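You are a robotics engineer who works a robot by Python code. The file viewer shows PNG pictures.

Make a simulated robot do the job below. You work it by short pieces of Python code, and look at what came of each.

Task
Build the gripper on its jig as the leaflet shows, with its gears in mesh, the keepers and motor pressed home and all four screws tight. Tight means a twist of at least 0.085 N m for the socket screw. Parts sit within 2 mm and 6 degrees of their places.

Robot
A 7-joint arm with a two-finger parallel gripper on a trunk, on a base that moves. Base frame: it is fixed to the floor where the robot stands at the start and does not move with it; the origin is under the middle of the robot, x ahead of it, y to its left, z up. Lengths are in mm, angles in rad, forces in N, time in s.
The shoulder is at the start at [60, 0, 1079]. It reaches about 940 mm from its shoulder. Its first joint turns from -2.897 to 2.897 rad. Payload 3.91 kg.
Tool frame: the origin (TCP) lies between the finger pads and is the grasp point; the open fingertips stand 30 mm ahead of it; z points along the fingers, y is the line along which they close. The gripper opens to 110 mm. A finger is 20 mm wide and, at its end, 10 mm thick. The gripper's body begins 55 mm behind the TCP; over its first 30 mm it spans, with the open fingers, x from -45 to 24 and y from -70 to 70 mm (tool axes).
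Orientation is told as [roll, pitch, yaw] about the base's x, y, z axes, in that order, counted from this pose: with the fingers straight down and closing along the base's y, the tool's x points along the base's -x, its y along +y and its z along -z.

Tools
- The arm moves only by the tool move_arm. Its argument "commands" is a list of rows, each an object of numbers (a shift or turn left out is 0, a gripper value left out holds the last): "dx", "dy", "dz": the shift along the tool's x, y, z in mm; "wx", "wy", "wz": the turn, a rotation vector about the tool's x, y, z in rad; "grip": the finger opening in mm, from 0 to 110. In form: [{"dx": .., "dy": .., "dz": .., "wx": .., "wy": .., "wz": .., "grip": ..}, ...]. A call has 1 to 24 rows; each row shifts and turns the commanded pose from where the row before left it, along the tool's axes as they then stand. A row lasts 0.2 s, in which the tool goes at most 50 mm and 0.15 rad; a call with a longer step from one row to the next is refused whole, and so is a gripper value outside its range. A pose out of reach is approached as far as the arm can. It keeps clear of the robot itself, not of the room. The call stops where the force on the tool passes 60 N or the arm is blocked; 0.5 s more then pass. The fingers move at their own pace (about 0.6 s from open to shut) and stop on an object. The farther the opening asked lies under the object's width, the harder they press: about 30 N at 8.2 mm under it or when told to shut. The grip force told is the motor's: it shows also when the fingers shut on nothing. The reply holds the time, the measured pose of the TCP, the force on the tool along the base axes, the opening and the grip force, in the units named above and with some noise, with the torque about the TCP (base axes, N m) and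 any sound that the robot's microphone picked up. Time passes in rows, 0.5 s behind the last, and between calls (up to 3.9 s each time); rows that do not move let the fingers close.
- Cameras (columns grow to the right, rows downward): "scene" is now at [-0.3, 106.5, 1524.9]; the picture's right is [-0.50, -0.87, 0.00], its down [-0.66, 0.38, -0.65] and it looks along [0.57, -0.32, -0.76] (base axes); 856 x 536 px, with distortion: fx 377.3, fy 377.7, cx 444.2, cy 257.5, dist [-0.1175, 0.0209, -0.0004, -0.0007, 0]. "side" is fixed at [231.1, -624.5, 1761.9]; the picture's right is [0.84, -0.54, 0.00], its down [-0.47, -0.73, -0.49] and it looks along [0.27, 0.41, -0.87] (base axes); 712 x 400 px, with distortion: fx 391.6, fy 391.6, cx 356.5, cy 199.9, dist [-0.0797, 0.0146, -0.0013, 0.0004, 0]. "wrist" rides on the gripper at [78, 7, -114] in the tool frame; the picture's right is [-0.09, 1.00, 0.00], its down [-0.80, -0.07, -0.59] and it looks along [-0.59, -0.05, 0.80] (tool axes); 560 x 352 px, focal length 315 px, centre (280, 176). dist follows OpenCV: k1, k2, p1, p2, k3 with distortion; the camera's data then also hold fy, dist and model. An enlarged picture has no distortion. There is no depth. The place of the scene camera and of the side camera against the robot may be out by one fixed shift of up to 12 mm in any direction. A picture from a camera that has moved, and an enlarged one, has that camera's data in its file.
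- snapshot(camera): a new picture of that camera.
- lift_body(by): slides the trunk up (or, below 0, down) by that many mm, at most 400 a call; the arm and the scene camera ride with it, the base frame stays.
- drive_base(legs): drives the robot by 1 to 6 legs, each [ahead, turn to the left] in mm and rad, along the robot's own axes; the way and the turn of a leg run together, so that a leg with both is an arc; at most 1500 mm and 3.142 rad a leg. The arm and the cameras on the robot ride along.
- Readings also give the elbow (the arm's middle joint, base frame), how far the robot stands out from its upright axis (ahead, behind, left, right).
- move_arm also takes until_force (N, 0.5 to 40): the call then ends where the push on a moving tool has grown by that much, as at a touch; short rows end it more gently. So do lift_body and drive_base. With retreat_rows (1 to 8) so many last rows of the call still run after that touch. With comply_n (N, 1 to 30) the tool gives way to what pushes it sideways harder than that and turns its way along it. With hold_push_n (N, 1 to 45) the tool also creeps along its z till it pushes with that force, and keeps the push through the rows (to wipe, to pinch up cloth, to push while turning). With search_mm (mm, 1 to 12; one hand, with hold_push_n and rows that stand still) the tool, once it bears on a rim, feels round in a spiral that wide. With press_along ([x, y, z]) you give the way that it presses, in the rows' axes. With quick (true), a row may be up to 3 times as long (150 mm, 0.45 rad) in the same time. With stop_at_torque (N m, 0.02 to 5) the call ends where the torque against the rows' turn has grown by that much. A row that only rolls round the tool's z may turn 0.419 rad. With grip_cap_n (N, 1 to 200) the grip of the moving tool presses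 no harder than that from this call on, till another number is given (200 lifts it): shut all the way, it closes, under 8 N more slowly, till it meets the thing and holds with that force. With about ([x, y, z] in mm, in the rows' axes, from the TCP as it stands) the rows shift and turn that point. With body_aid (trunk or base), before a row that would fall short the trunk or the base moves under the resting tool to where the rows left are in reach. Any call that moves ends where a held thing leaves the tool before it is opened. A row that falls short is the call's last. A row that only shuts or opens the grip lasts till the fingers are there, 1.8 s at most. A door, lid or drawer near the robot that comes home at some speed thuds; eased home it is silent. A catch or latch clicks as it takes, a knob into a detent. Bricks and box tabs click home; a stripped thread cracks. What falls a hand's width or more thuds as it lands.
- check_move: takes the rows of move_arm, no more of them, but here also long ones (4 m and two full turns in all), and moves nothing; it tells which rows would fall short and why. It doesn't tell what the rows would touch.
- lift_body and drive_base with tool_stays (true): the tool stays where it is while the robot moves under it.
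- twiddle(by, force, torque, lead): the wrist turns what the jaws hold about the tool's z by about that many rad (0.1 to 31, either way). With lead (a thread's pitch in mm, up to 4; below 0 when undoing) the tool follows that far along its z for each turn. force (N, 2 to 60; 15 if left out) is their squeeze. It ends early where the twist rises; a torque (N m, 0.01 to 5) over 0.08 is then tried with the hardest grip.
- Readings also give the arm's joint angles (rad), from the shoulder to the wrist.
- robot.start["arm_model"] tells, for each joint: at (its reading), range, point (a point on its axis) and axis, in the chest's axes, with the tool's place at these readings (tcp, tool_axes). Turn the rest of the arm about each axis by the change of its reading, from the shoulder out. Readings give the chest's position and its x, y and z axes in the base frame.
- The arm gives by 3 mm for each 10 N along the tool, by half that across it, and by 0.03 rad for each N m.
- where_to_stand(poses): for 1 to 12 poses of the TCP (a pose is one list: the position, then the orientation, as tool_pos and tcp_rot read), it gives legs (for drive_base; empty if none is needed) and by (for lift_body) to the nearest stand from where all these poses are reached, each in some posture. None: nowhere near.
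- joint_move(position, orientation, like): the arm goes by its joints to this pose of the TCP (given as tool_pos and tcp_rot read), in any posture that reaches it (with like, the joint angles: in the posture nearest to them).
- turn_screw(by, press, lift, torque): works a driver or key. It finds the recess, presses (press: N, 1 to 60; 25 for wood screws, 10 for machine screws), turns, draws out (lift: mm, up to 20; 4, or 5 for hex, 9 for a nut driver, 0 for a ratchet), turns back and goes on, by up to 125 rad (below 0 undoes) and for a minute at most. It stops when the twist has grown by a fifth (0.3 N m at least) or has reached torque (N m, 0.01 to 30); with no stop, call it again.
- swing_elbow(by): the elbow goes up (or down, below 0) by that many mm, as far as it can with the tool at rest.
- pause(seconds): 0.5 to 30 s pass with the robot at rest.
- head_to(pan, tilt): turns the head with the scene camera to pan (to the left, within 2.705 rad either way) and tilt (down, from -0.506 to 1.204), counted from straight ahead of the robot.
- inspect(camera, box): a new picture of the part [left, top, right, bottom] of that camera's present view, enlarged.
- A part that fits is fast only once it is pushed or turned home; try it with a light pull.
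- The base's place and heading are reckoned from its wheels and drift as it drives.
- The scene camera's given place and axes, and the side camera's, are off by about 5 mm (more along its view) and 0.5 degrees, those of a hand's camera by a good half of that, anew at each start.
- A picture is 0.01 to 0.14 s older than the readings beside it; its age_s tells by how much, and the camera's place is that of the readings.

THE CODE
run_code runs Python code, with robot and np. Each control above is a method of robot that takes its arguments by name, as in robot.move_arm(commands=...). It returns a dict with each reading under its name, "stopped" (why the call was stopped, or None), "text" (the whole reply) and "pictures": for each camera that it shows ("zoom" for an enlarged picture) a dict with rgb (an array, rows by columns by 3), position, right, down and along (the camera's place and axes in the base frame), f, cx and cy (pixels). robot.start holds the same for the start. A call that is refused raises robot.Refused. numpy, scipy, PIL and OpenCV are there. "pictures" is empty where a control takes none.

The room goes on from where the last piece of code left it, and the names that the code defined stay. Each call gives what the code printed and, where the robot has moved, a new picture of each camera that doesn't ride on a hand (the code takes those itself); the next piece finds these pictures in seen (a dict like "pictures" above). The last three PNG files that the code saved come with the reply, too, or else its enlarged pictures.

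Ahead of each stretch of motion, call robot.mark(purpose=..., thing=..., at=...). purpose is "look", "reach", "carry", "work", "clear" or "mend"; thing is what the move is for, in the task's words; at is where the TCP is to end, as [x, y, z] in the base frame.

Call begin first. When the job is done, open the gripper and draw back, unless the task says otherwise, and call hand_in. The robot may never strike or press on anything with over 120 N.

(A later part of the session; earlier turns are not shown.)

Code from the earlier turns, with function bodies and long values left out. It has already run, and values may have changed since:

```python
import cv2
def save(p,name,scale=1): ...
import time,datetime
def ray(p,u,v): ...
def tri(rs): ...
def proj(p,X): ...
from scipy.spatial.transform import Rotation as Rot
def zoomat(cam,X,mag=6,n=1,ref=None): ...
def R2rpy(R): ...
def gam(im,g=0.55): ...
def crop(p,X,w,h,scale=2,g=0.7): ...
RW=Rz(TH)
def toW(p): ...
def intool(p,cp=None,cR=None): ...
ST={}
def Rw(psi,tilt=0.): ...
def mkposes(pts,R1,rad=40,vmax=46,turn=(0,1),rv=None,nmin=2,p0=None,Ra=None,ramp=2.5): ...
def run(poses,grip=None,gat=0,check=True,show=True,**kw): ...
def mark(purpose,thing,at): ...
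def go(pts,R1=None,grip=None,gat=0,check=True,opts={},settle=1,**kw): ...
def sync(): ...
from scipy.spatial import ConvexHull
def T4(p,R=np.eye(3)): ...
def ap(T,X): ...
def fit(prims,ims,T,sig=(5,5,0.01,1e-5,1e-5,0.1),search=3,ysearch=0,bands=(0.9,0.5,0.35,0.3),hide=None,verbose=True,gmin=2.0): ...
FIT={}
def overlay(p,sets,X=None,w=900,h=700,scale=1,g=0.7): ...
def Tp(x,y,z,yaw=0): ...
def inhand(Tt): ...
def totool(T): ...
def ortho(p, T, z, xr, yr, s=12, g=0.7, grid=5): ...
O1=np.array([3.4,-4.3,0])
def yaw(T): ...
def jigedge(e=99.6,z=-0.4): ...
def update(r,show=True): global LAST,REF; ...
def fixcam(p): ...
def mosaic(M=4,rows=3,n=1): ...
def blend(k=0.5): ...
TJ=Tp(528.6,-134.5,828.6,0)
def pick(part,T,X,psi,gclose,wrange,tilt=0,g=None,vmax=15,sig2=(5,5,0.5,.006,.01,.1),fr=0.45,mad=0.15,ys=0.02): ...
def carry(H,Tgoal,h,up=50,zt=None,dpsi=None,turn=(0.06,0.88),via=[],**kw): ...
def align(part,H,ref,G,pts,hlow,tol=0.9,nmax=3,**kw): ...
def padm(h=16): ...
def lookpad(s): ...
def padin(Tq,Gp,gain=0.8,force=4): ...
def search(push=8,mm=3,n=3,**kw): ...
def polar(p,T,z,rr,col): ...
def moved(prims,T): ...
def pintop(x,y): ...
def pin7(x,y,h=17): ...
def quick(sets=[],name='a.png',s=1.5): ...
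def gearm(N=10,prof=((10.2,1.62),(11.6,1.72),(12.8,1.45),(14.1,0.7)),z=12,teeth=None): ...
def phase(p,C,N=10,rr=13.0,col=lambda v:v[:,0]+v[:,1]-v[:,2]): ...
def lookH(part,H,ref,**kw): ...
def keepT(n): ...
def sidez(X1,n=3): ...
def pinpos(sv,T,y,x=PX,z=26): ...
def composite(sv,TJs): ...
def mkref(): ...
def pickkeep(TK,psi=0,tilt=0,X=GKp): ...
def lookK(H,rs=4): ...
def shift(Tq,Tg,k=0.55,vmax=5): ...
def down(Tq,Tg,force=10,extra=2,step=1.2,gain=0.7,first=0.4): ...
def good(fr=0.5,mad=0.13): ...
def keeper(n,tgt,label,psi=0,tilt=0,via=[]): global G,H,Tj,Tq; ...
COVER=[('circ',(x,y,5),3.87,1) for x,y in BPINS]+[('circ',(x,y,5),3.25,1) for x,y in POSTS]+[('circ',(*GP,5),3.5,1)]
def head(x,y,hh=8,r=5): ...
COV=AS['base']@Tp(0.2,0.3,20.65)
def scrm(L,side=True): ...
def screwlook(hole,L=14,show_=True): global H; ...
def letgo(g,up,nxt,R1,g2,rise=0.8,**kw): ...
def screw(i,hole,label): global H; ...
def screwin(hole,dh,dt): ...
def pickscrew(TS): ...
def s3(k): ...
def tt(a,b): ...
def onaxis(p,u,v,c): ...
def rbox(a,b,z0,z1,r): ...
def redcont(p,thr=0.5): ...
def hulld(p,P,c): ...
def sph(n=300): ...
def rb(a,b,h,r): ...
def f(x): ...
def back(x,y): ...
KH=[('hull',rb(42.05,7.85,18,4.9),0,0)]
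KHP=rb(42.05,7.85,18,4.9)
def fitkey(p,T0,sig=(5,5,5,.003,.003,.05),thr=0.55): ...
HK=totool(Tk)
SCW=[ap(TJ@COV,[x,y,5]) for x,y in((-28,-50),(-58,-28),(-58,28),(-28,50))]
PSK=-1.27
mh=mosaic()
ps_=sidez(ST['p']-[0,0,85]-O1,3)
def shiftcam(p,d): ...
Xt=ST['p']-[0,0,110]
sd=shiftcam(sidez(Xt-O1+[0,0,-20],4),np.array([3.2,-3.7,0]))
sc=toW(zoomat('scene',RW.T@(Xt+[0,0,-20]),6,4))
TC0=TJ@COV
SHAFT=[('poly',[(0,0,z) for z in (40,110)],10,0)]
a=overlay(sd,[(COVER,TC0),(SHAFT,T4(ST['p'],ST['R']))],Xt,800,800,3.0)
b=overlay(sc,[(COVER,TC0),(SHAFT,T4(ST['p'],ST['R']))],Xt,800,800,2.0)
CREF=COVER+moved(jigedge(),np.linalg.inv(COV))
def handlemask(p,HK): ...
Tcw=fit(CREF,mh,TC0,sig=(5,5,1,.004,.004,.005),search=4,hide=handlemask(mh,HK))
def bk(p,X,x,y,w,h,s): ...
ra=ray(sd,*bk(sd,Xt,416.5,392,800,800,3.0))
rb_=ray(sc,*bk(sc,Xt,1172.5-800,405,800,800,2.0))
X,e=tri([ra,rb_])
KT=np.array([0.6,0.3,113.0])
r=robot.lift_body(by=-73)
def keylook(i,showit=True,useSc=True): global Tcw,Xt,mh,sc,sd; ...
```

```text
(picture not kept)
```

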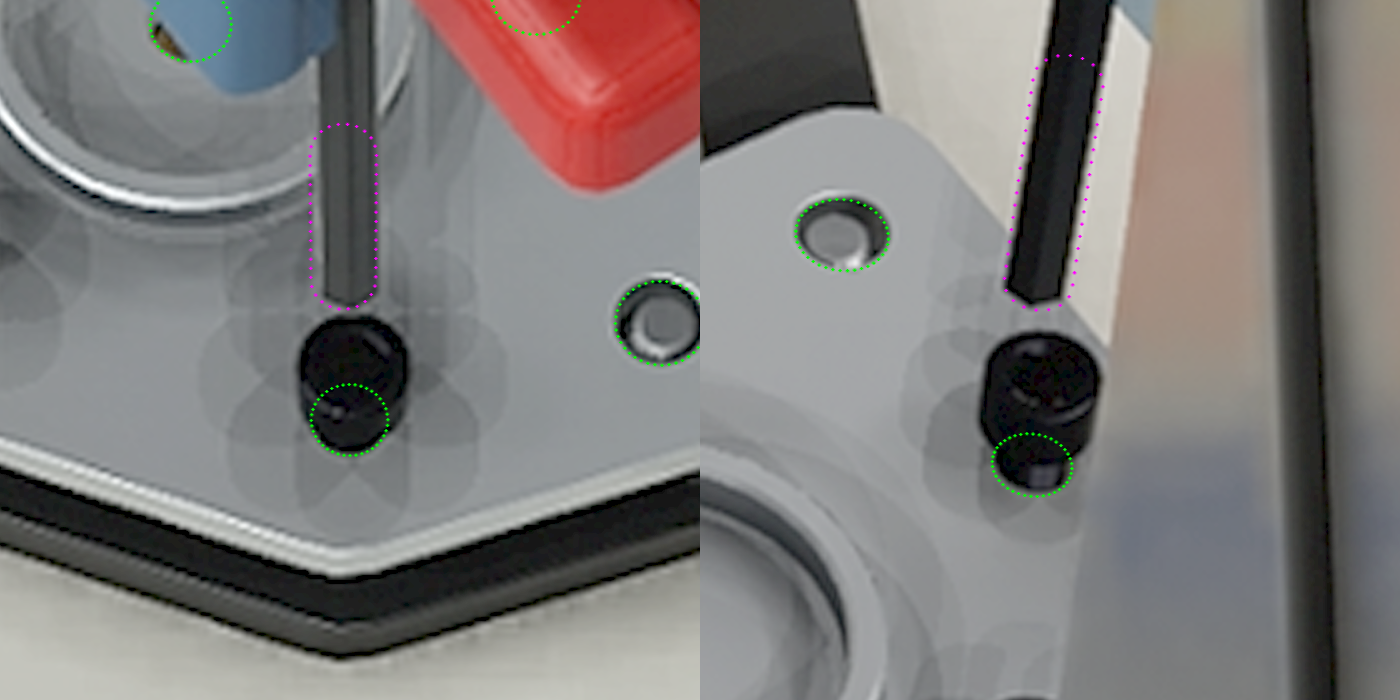

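```python
def tri2(a,b):
    return tri([ray(sd,*bk(sd,Xt,a[0],a[1],700,700,5.0)),ray(sc,*bk(sc,Xt,b[0]-700,b[1],700,700,4.0))])
Xtip,e1=tri2((349,283),(1034,285));Xh,e2=tri2((355,366),(1043,372))
Tt=TC0@np.linalg.inv(Tcw)@T4(ST['p'],ST['R'])
print(Xtip,e1,Xh,e2,'head - hole',Xh-SCW[0],'tip in tool',ap(np.linalg.inv(Tt),Xtip),'tip-head',Xtip-Xh)
dd=Xtip-Xh
p=ST['p']+[-dd[0],-dd[1],6-dd[2]];blend(0.5)
off_=ST['cp']-ST['p']
r=go([p+off_*[1,1,1]],Rw(PSK),vmax=4,check=False)
d=keylook(0)
```

```text
[ 501.63 -181.95  878.17] [np.float64(0.03299441834801826), np.float64(0.03299441834813174)] [ 501.49 -184.22  865.8 ] [np.float64(0.04681815267383328), np.float64(0.04681815267391139)] head - hole [ 0.46 -0.09 11.55] tip in tool [  0.33   0.76 113.88] tip-head [ 0.14  2.27 12.37]
t283.3 p=[ 498.9 -187.1  984.6] rpy=[0.002, -0.001, -1.268] F=[ 0.1  0.1 -0.6] T=[-0.01  0.02  0.03] open 15.3 gf 30 | err [-1.1 -0.7  0.6] [-1. -3.  2.]
  wrist: n 217 mad 0.08 cover off [-1.71 -1.95  0.76] [ 8. -2. 15.] tip - hole [-0.29 -0.28 17.02]
   side [ 0.04 -0.48 -0.  ] 196
   scene [-1.32  2.06  0.  ] 275
at 283 s; pictures: scene, side, n.png, a.png
```

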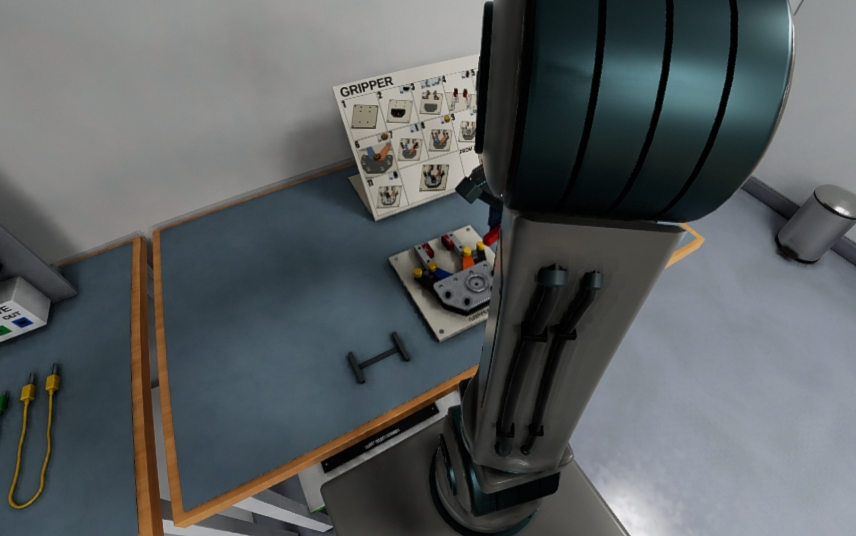

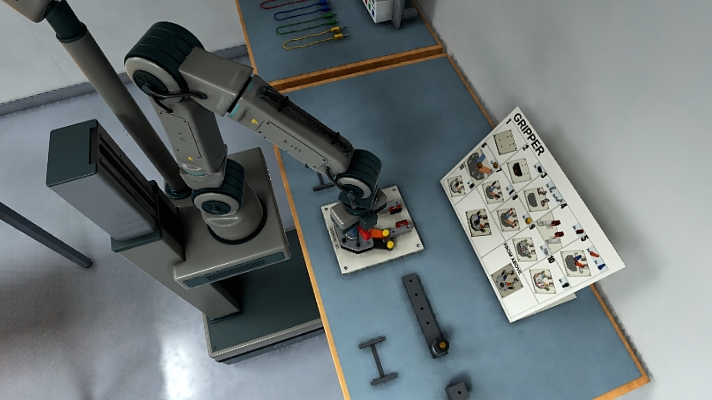

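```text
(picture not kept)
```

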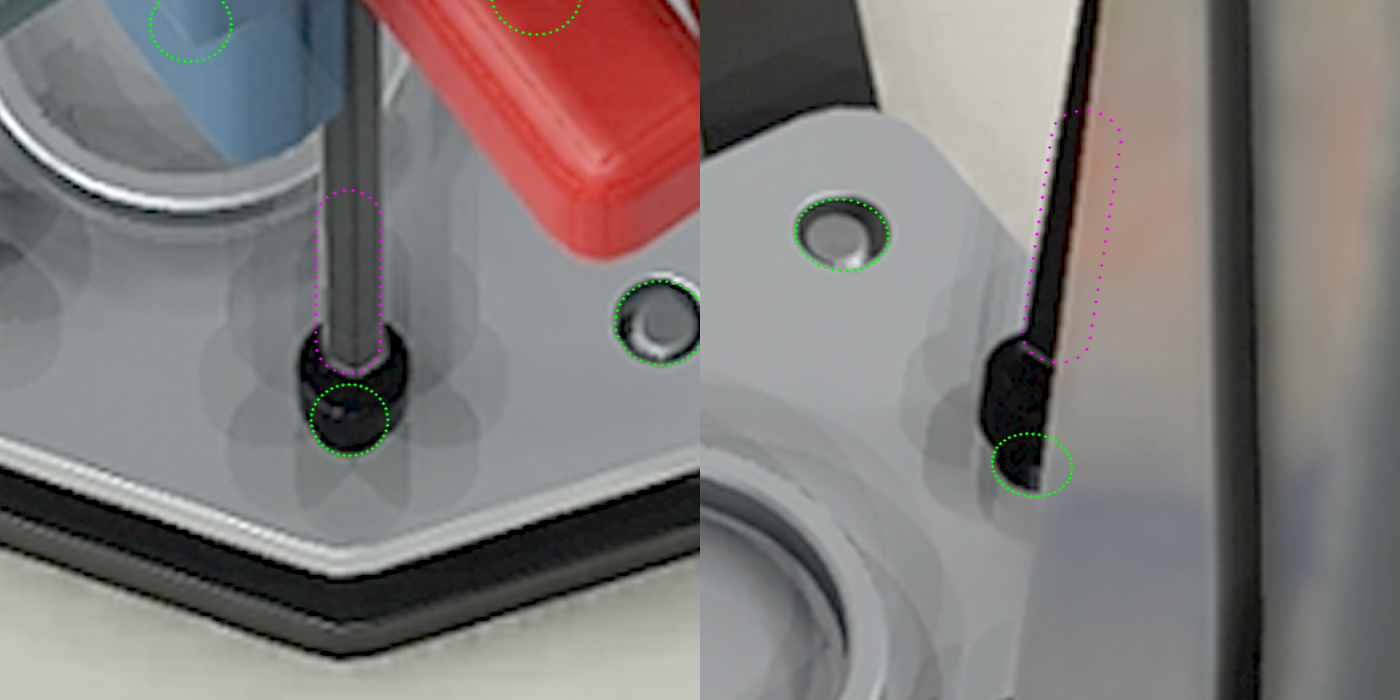

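```python
KT=np.array([0.4,0.7,113.8])
mark('work','first screw',ST['p']-[0,0,13])
r=robot.turn_screw(by=60,press=10,lift=5,torque=0.15);print(r['text']);update(r,False);sync()
print(ST['p'],R2rpy(ST['R']),'tip',ST['p']+ST['R']@KT)
sd=shiftcam(sidez(SCW[0]+[0,10,15]-O1,4),np.array([3.3,-2.5,0]));save(gam(sd['rgb'],0.55),'a.png',1.6)
mh=mosaic();save(overlay(mh,[(KH,inhand(HK))],None,1400,660,0.625),'b.png')
```

```text
t: 357.7
tool_pos: [436.3, -304.9, 982.5]
tcp_rot: [-0.003, -0.014, 3.031]
ft_force: [-0.1, 0.3, 0.3]
ft_torque: [-0.02, 0.02, 0.04]
opening: 15.2
grasp_force: 30.4
joint angles: [0.241, 0.007, -0.375, 2.189, -0.005, 0.96, 2.4]
elbow: [239.3, -71.0, 1360.2]
trunk travel left (down, up): [-426.0, 184.0]
robot x, y, heading: [155.8, -29.8, -0.238]
stands out: [444.0, 250.0, 258.0, 258.0]
chest position: [154.4, -28.6, 982.1]
chest axes: [[0.971, -0.239, -0.0001], [0.239, 0.971, 0.0], [0.0001, 0.0, 1.0]]
head pan, tilt: [-0.518, 0.86]
turned: 1.222
[ 498.67 -184.65  982.43] [-0.   -0.02 -3.  ] tip [ 497.39 -185.07  868.63]
at 358 s; pictures: scene, side, a.png, n.png, b.png
```

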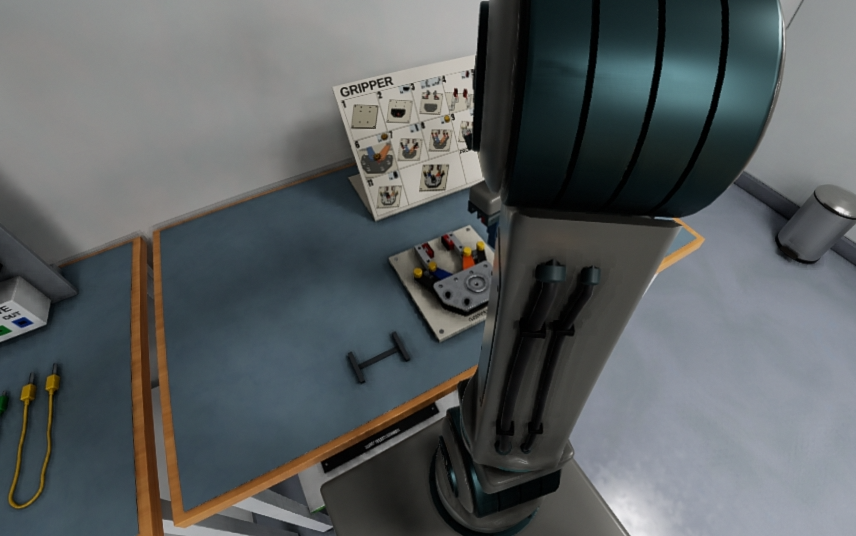

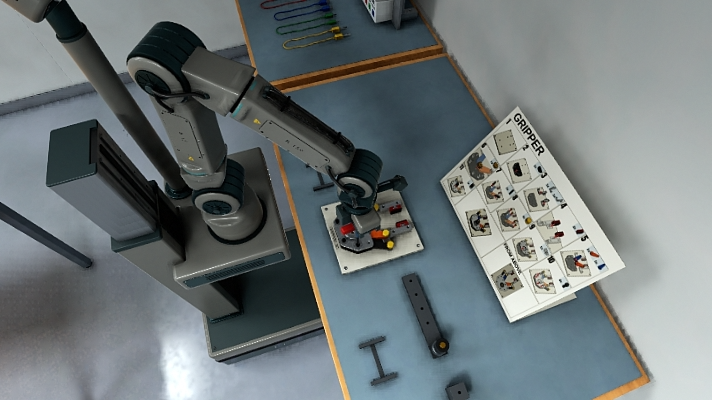

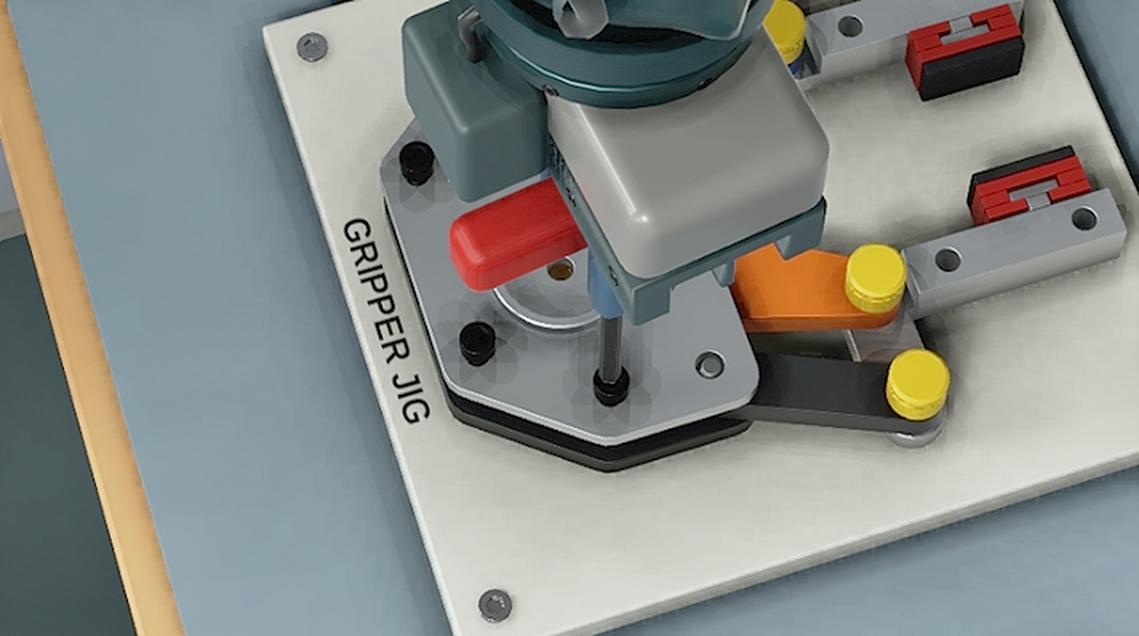

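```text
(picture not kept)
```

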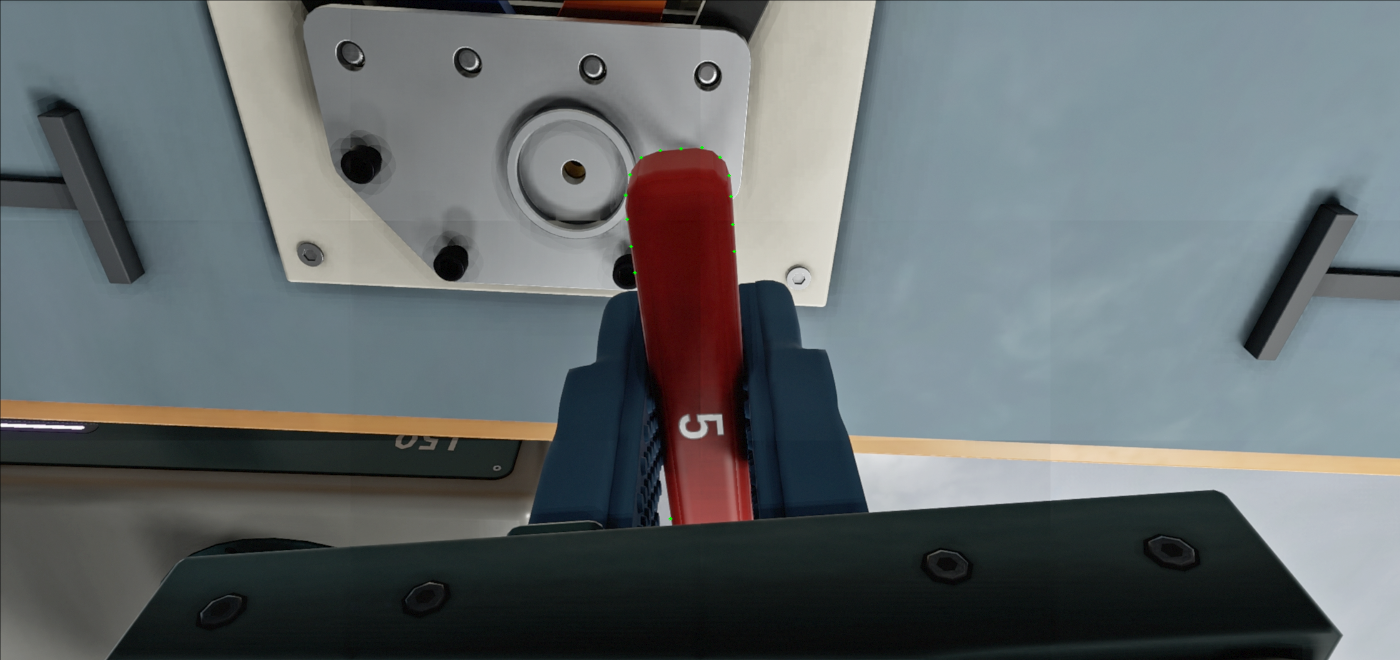

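```python
print({k:v for k,v in r.items() if k not in('text','pictures')})
d=keylook(0)
```

```text
{'stopped': None, 't': 357.7, 'tool_pos': [436.3, -304.9, 982.5], 'tcp_rot': [-0.003, -0.014, 3.031], 'ft_force': [-0.1, 0.3, 0.3], 'ft_torque': [-0.02, 0.02, 0.04], 'opening': 15.2, 'grasp_force': 30.4, 'joint angles': [0.241, 0.007, -0.375, 2.189, -0.005, 0.96, 2.4], 'elbow': [239.3, -71.0, 1360.2], 'trunk travel left (down, up)': [-426.0, 184.0], 'robot x, y, heading': [155.8, -29.8, -0.238], 'stands out': [444.0, 250.0, 258.0, 258.0], 'chest position': [154.4, -28.6, 982.1], 'chest axes': [[0.971, -0.239, -0.0001], [0.239, 0.971, 0.0], [0.0001, 0.0, 1.0]], 'head pan, tilt': [-0.518, 0.86], 'turned': 1.222}
  wrist: n 315 mad 0.07 cover off [-3.14 -0.7   0.96] [ 7. -0.  1.] tip - hole [-0.07 -0.45 13.8 ]
   side [-0.49 -0.49  0.  ] 210
   scene [-1.66  1.91  0.  ] 260
at 358 s; pictures: n.png, a.png
```

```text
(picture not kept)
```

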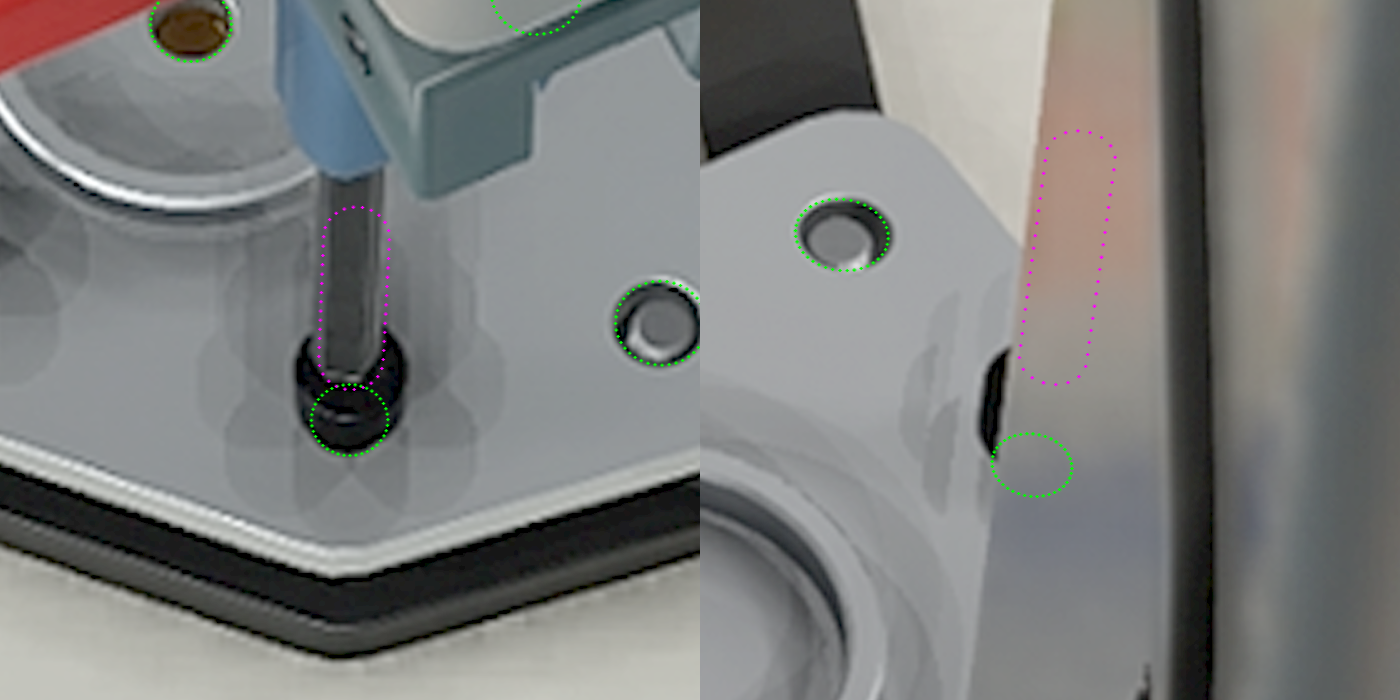

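```python
old=shiftcam(ps_,np.array([3.3,-2.5,0]))
new=shiftcam(sidez(SCW[0]+[0,10,15]-O1,10),np.array([3.3,-2.5,0]))
outs=[]
for p in (old,new):
    Tc_=fit([COVER[k] for k in(2,3,8)],p,TC0,sig=(15,15,0.01,1e-4,1e-4,1e-4),search=2,bands=(1.2,.8,.6));p['position']=p['position']-(Tc_[:3,3]-TC0[:3,3])
    row_=[]
    for i in(0,1):
        im=crop(p,SCW[i]+[0,0,6],400,500,12,0.42).copy();u,v=proj(p,SCW[i]+[0,0,6])
        for z in range(0,14,2):
            q=(proj(p,SCW[i]+[0,0,z])-[u,v])*12+[200,250];cv2.line(im,(0,int(q[1])),(30,int(q[1])),(0,255,0),1);cv2.circle(im,(int(q[0]),int(q[1])),1,(0,255,0),-1)
        row_.append(im)
    outs.append(row_)
save(np.hstack([outs[0][0],outs[1][0],outs[0][1],outs[1][1]]),'a.png')
```

```text
fit [ 528.49 -133.95  849.25] rpy [0.0, -0.0, 0.0092] n 120/120 mad 0.071 sd [0.03 0.04 0.01 0.1  0.1  0.1 ]
  fit [ 527.74 -134.1   849.25] rpy [0.0, -0.0, 0.0092] n 95/120 mad 0.179 sd [0.04 0.05 0.01 0.1  0.1  0.1 ]
at 358 s; pictures: a.png
```

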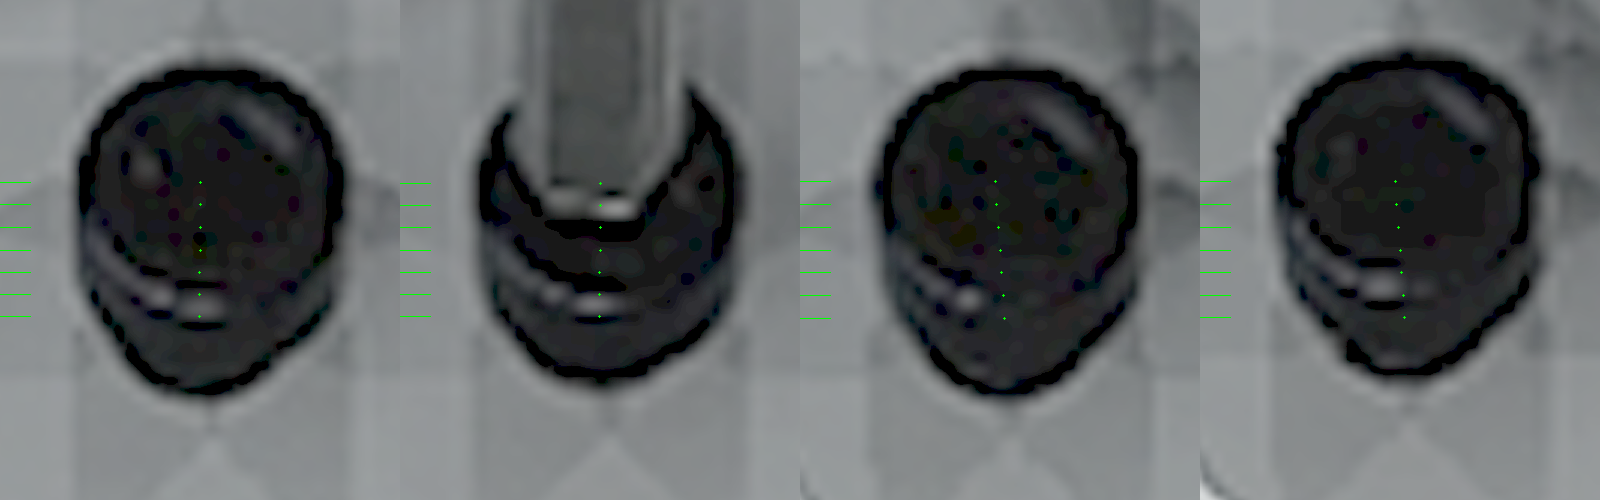

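```python
def upright(dtip=(0,0,0),psi=None,**kw):
    sync();tip=ST['p']+ST['R']@KT+np.array(dtip,float);R=Rw(R2rpy(ST['R'])[2] if psi is None else psi)
    return go([tip-R@KT],R,vmax=4,check=False,**kw)
def drive(by=60,torque=0.15,press=10,lift=5):
    t0=time.time();r=robot.turn_screw(by=by,press=press,lift=lift,torque=torque);update(r);sync()
    print('  stopped:',r['stopped'],'| turned',r.get('turned'),'| q7',r['joint angles'][6],'| tip',ST['p']+ST['R']@KT,'| real %.0f s'%(time.time()-t0));return r
upright([0.1,0.3,1.0]);print('tip',ST['p']+ST['R']@KT)
r=drive()
d=keylook(0);print(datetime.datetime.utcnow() if hasattr(datetime,'datetime') else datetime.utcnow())
```

```text
t358.8 p=[ 497.8 -185.4  984. ] rpy=[-0.004, -0.002, -3.003] F=[-0.3 -1.2 -1. ] T=[-0.01  0.02  0.  ] open 15.2 gf 30 | err [ 0.8 -1.3  0.6] [ 4.  3. -2.]
tip [ 497.93 -185.59  870.24]
Traceback (most recent call last):
  File "code128", line 8, in <module>
    r=drive()
  File "code128", line 5, in drive
    t0=time.time();r=robot.turn_screw(by=by,press=press,lift=lift,torque=torque);update(r);sync()
                     ~~~~~~~~~~~~~~~~^^^^^^^^^^^^^^^^^^^^^^^^^^^^^^^^^^^^^^^^^^^
Refused: the controller broke the call off; the robot may have moved
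at 413 s; pictures: scene, side
```

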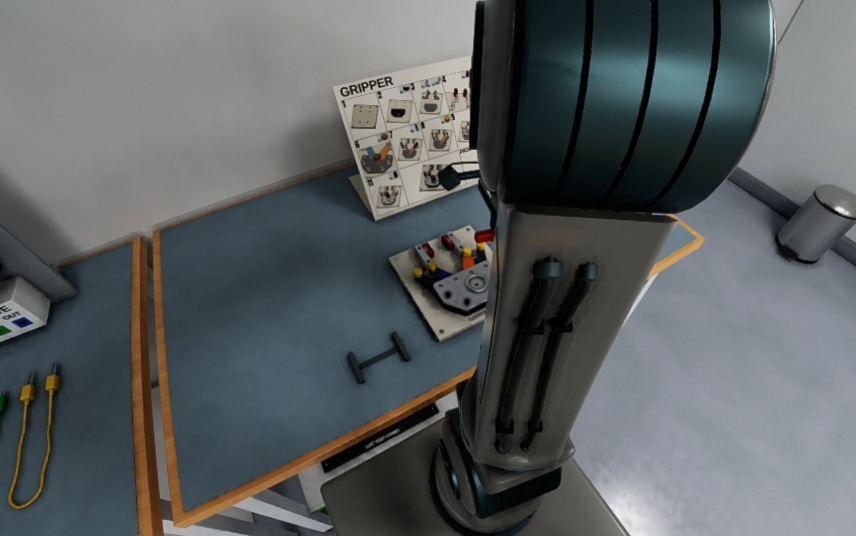

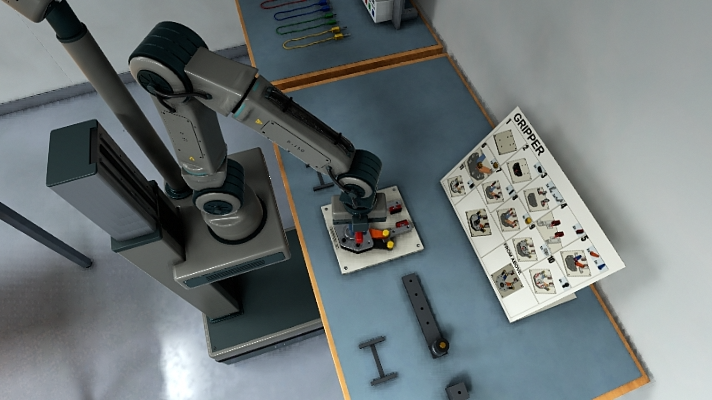

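```python
s_=robot.snapshot(camera='wrist');print(s_['text']);print(s_.keys())
r=robot.pause(seconds=0.5);print(r['text']);update(r);sync()
print('tip',ST['p']+ST['R']@KT)
d=keylook(0)
save(overlay(mh,[(KH,inhand(HK))],None,1400,660,0.625),'b.png')
```

```text
taken
dict_keys(['stopped', 'text', 'taken', 'pictures'])
t: 413.8
tool_pos: [438.0, -305.3, 973.3]
tcp_rot: [-0.005, -0.021, -2.072]
ft_force: [0.3, -0.2, 1.2]
mean force: [-0.11, 0.28, 0.59]
ft_torque: [-0.01, -0.05, -0.03]
opening: 15.2
grasp_force: 29.8
joint angles: [0.201, 0.014, -0.407, 2.206, -0.021, 0.92, 1.236]
elbow: [243.5, -75.3, 1360.7]
trunk travel left (down, up): [-426.0, 184.0]
robot x, y, heading: [155.8, -29.8, -0.238]
stands out: [403.0, 250.0, 258.0, 258.0]
chest position: [154.4, -28.6, 982.1]
chest axes: [[0.971, -0.239, 0.0], [0.239, 0.971, 0.0], [0.0, 0.0, 1.0]]
head pan, tilt: [-0.518, 0.86]
t413.8 p=[ 500.2 -185.1  974.8] rpy=[-0.005, -0.022, -1.819] F=[ 0.3 -0.1  1.2] T=[ 0.   -0.05 -0.03] open 15.2 gf 30 | err [ 3.3 -1.  -8.6] [ -12.   21. 1181.]
tip [ 499.84 -187.21  861.01]
  wrist: n 170 mad 0.07 cover off [-2.48 -3.   -1.64] [ 2.  2. 10.] tip - hole [ 1.23 -0.05  8.44]
   side [-1.04 -0.78 -0.  ] 214
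   scene [-1.77  1.98  0.  ] 261
at 414 s; pictures: scene, side, n.png, a.png, b.png
```

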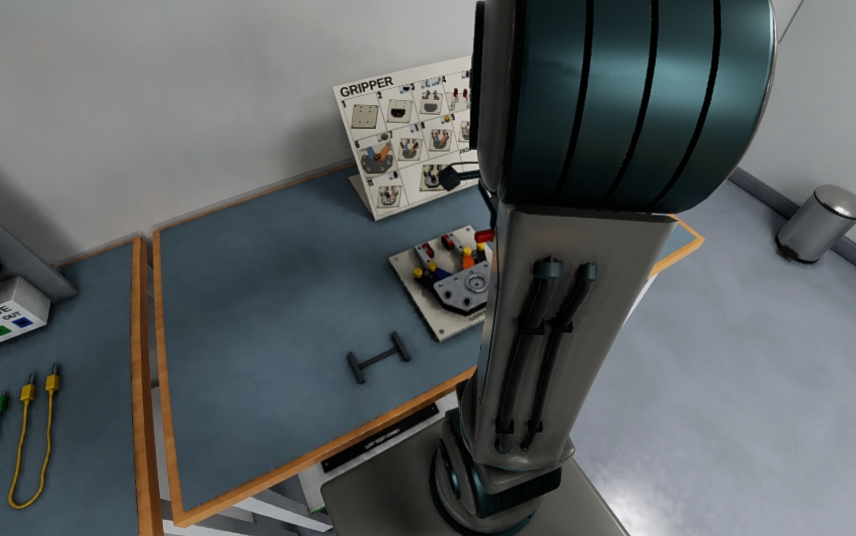

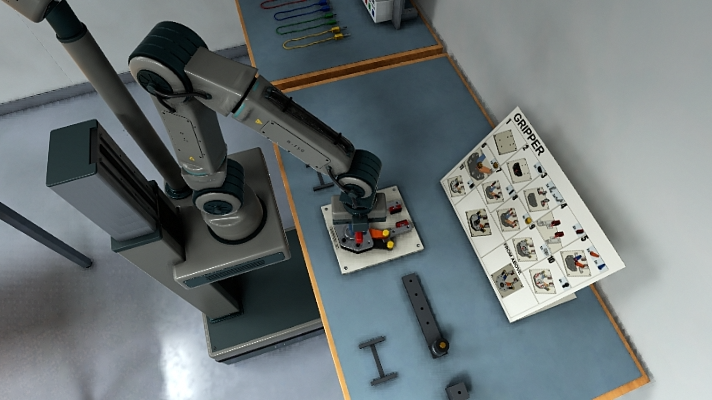

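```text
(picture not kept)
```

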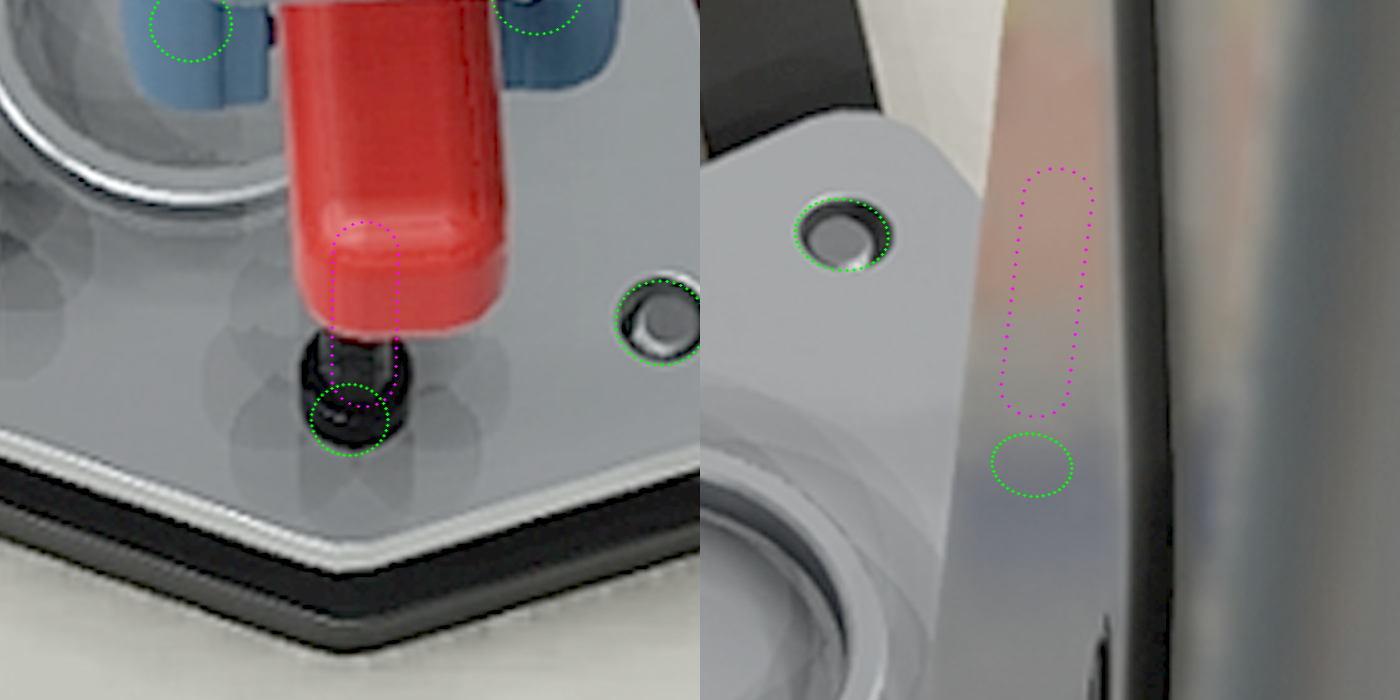

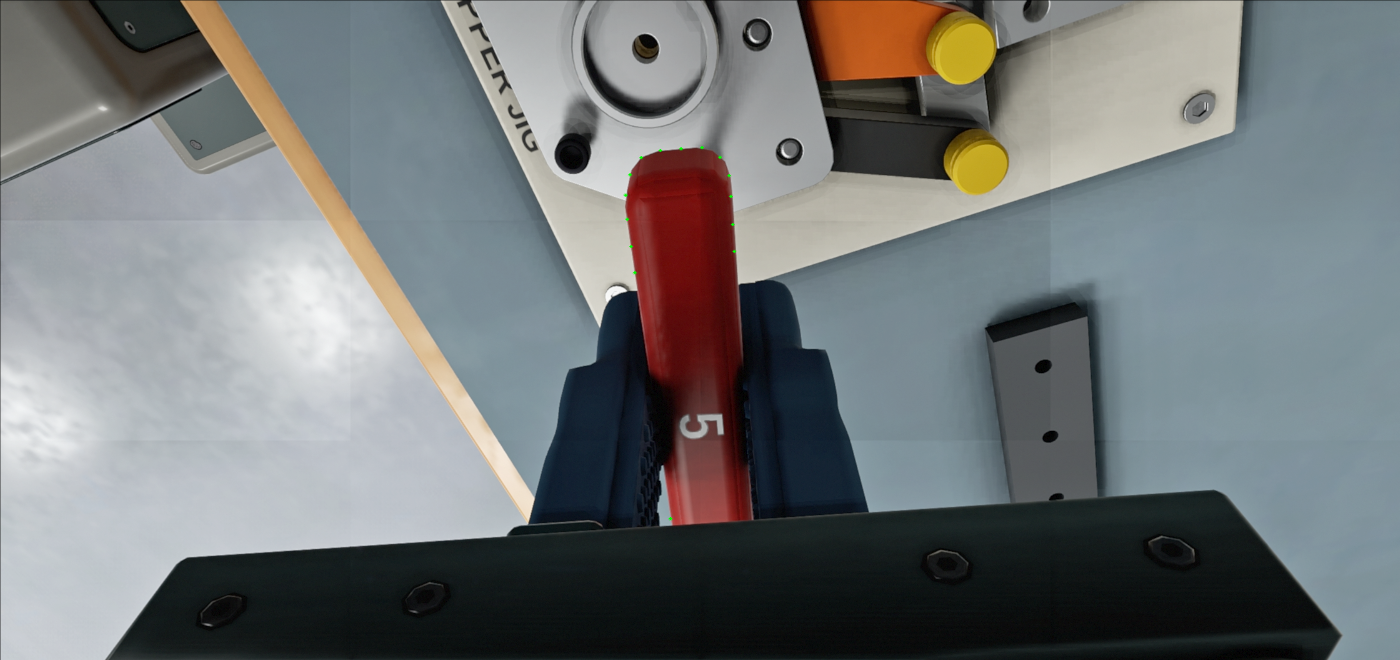

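```python
def sidecal(X,n=6):
    p=shiftcam(sidez(np.array(X,float)-O1,n),np.array([3.3,-2.5,0]));return p
OUT=[('poly',[(-28+15.3,-99,0),(0,0,0)],1,0)]
new=sidecal(SCW[0]+[0,10,15],8)
# register to the picture taken before turning, on the jig's lettering and corner screw
def reg(p,ref,C=(-70,-50),hw=(28,45)):
    a=ortho(ref,TJ,0,(C[0]-hw[0],C[0]+hw[0]),(C[1]-hw[1],C[1]+hw[1]),6,1,0).mean(-1).astype(np.float32);b=ortho(p,TJ,0,(C[0]-hw[0],C[0]+hw[0]),(C[1]-hw[1],C[1]+hw[1]),6,1,0).mean(-1).astype(np.float32)
    M=np.eye(2,3,dtype=np.float32);cc,M=cv2.findTransformECC(a,b,M,cv2.MOTION_TRANSLATION,(3,100,1e-6));d=np.array([M[0,2]/6,-M[1,2]/6,0]);print('  reg',d,round(cc,3))
    return shiftcam(p,-d)
new=reg(new,old)
def heads(ps,idx):
    outs=[]
    for i in idx:
        for p in ps:
            im=crop(p,SCW[i]+[0,0,6],400,500,12,0.42).copy();u,v=proj(p,SCW[i]+[0,0,6])
            for z in range(0,14,2):
                q=(proj(p,SCW[i]+[0,0,z])-[u,v])*12+[200,250];cv2.line(im,(0,int(q[1])),(30,int(q[1])),(0,255,0),2);cv2.circle(im,(int(q[0]),int(q[1])),1,(0,255,0),-1)
            outs.append(im)
    save(np.hstack(outs),'a.png')
heads([old,new],[0,1])
```

```text
Traceback (most recent call last):
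  File "code130", line 10, in <module>
    new=reg(new,old)
  File "code130", line 8, in reg
    M=np.eye(2,3,dtype=np.float32);cc,M=cv2.findTransformECC(a,b,M,cv2.MOTION_TRANSLATION,(3,100,1e-6));d=np.array([M[0,2]/6,-M[1,2]/6,0]);print('  reg',d,round(cc,3))
                                        ~~~~~~~~~~~~~~~~~~~~^^^^^^^^^^^^^^^^^^^^^^^^^^^^^^^^^^^^^^^^^^^
cv2.error: OpenCV(4.12.0) /io/opencv/modules/video/src/ecc.cpp:589: error: (-7:Iterations do not converge) The algorithm stopped before its convergence. The correlation is going to be minimized. Images may be uncorrelated or non-overlapped in function 'findTransformECC'
at 414 s; pictures: 2273_zoom.png, 2274_zoom.png, 2275_zoom.png
```

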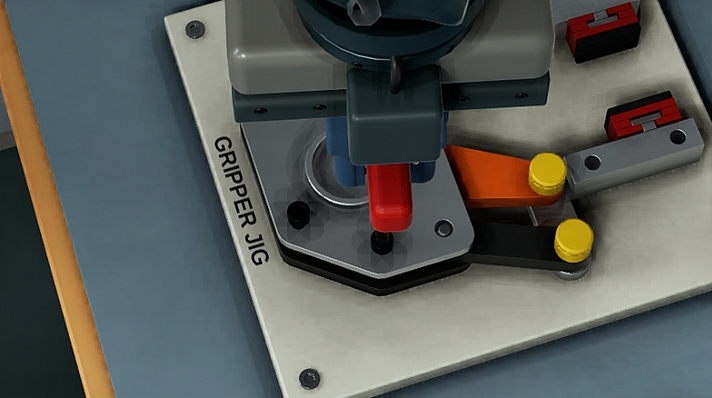

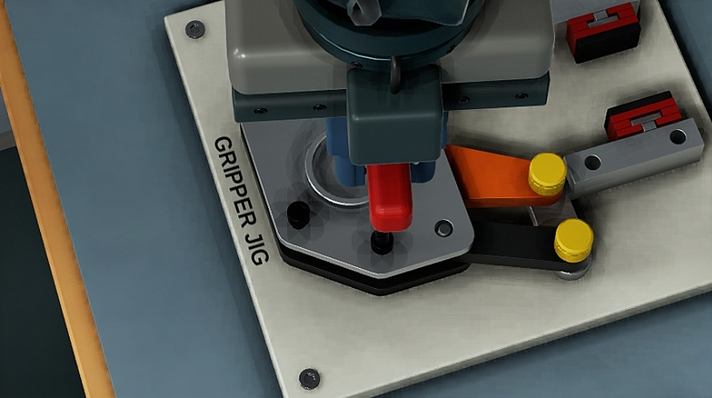

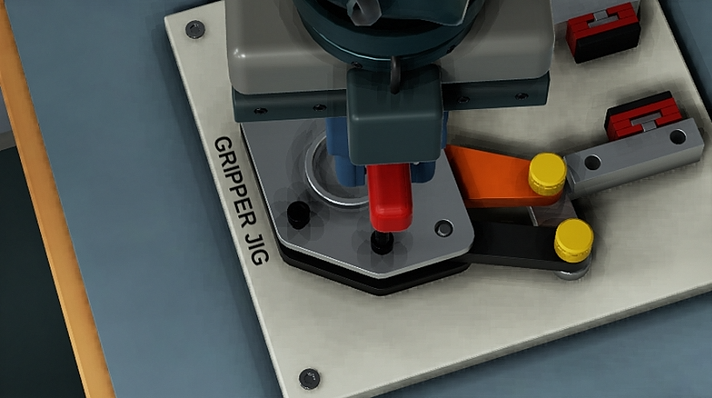

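```python
def heads(ps,idx):
    outs=[]
    for i in idx:
        for p in ps:
            im=crop(p,SCW[i]+[0,0,6],400,500,12,0.42).copy();u,v=proj(p,SCW[i]+[0,0,6])
            for z in range(0,14,2):
                q=(proj(p,SCW[i]+[0,0,z])-[u,v])*12+[200,250];cv2.line(im,(0,int(q[1])),(30,int(q[1])),(0,255,0),2);cv2.circle(im,(int(q[0]),int(q[1])),1,(0,255,0),-1)
            outs.append(im)
    save(np.hstack(outs),'a.png')
old=shiftcam(ps_,np.array([3.3,-2.5,0]))
heads([old,new],[0,1])
```

```text
at 414 s; pictures: a.png
```

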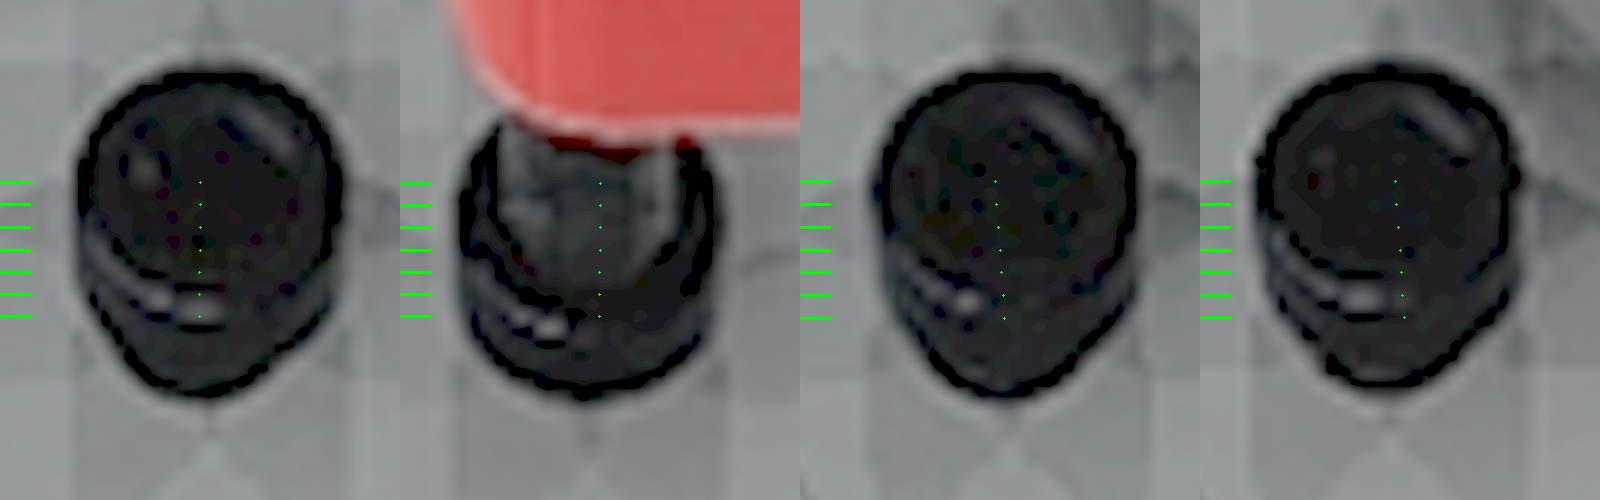

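```python
def drive(by=60,torque=0.15,press=10,lift=5):
    t0=time.time()
    try: r=robot.turn_screw(by=by,press=press,lift=lift,torque=torque)
    except robot.Refused as e:
        print('REFUSED',e,'real %.0f s'%(time.time()-t0));r=robot.pause(seconds=0.5);r['stopped']='refused'
    update(r);sync()
    print('  stopped:',r['stopped'],'| turned',r.get('turned'),'| q7',r['joint angles'][6],'| tip',ST['p']+ST['R']@KT,'| real %.0f s'%(time.time()-t0));return r
sync();tip=ST['p']+ST['R']@KT;R=Rw(R2rpy(ST['R'])[2])
ps=[(ST['p']+[0,0,1.5],ST['R']),(ST['p']+[0,0,4],ST['R'])]
p1=tip+[-0.5,0,6.8]-R@KT
ps+=mkposes([p1],R,vmax=3,p0=ps[-1][0]);r=run(ps+[ps[-1]],check=False);print('tip',ST['p']+ST['R']@KT)
d=keylook(0)
```

```text
t415.2 p=[ 498.5 -185.8  981. ] rpy=[0.0, -0.003, -1.818] F=[ 0.  -0.1 -0.8] T=[ 0.02 -0.   -0.01] open 15.2 gf 30 | err [-0.1  1.6 -0.6] [-3.  0.  1.]
tip [ 499.24 -185.92  867.18]
  wrist: n 179 mad 0.08 cover off [-2.51 -2.64 -1.72] [ 3.  2. 10.] tip - hole [ 0.67  0.88 14.75]
   side [-0.27 -0.73 -0.  ] 194
   scene [-1.72  2.03  0.  ] 256
at 415 s; pictures: scene, side, n.png, a.png
```

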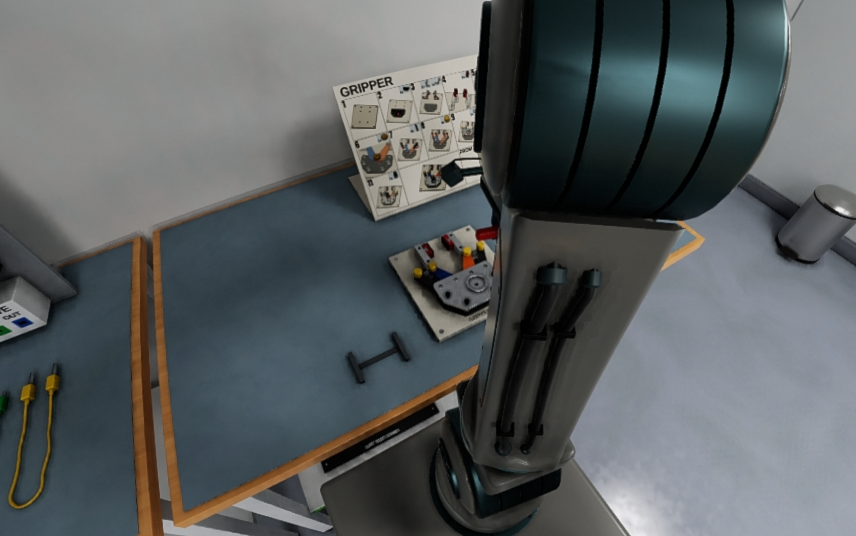

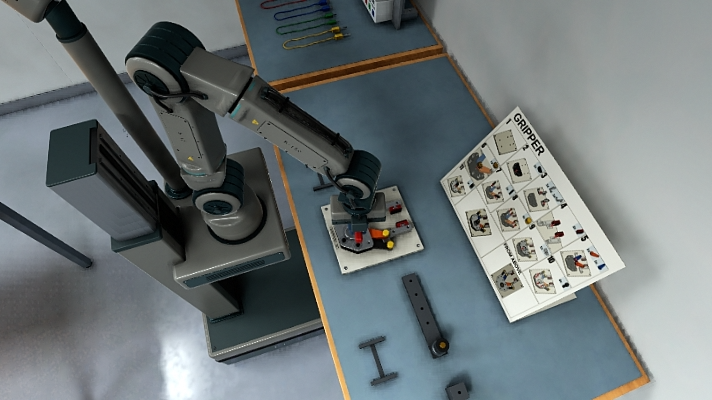

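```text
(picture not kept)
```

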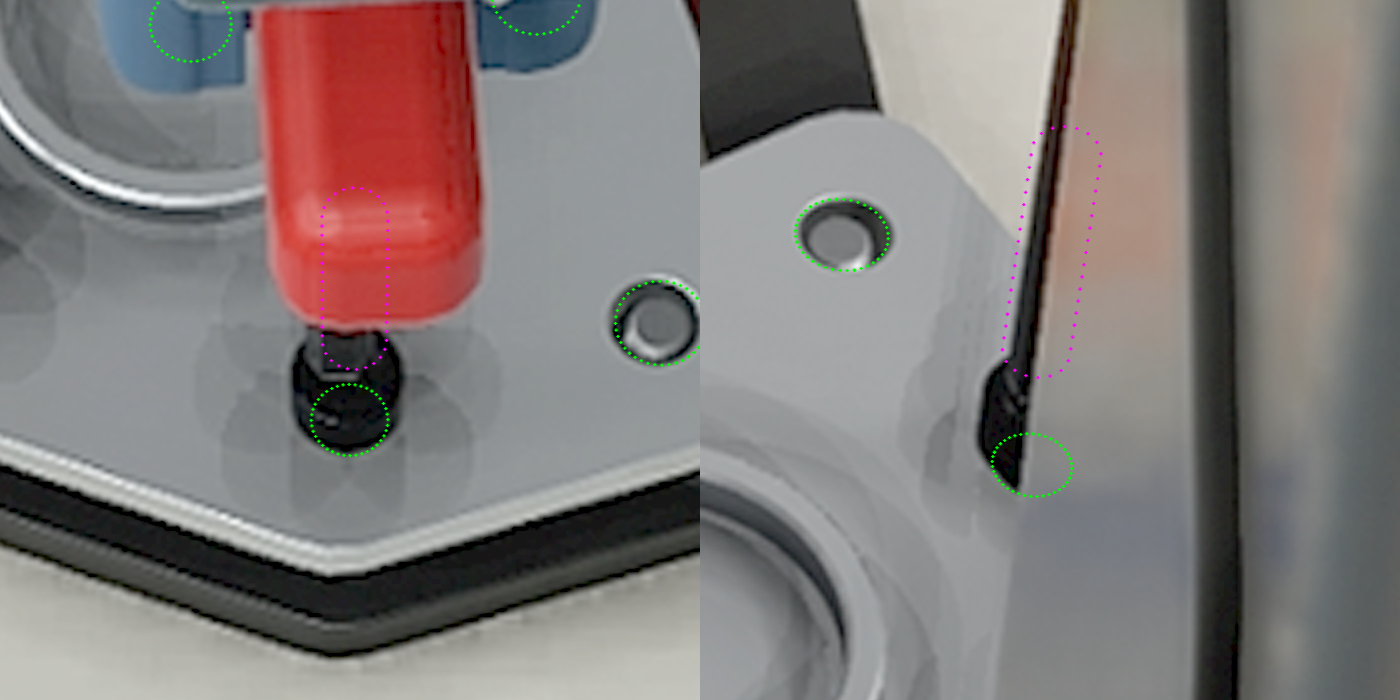

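```python
mark('work','first screw',ST['p']-[0,0,10])
r=drive()
new=sidecal(SCW[0]+[0,10,15],6);heads([old,new],[0,1])
```

```text
t469.9 p=[ 498.9 -184.3  981.1] rpy=[-0.0, -0.022, -2.905] F=[-0.9  0.2 -1. ] T=[-0.02  0.01 -0.02] open 15.2 gf 30 | err [ 0.4  3.1 -0.5] [  -16.    17. -1086.]
   >> ['turned: 11.257']
  stopped: None | turned 11.257 | q7 2.314 | tip [ 497.02 -185.46  867.35] | real 428 s
at 470 s; pictures: scene, side, a.png
```

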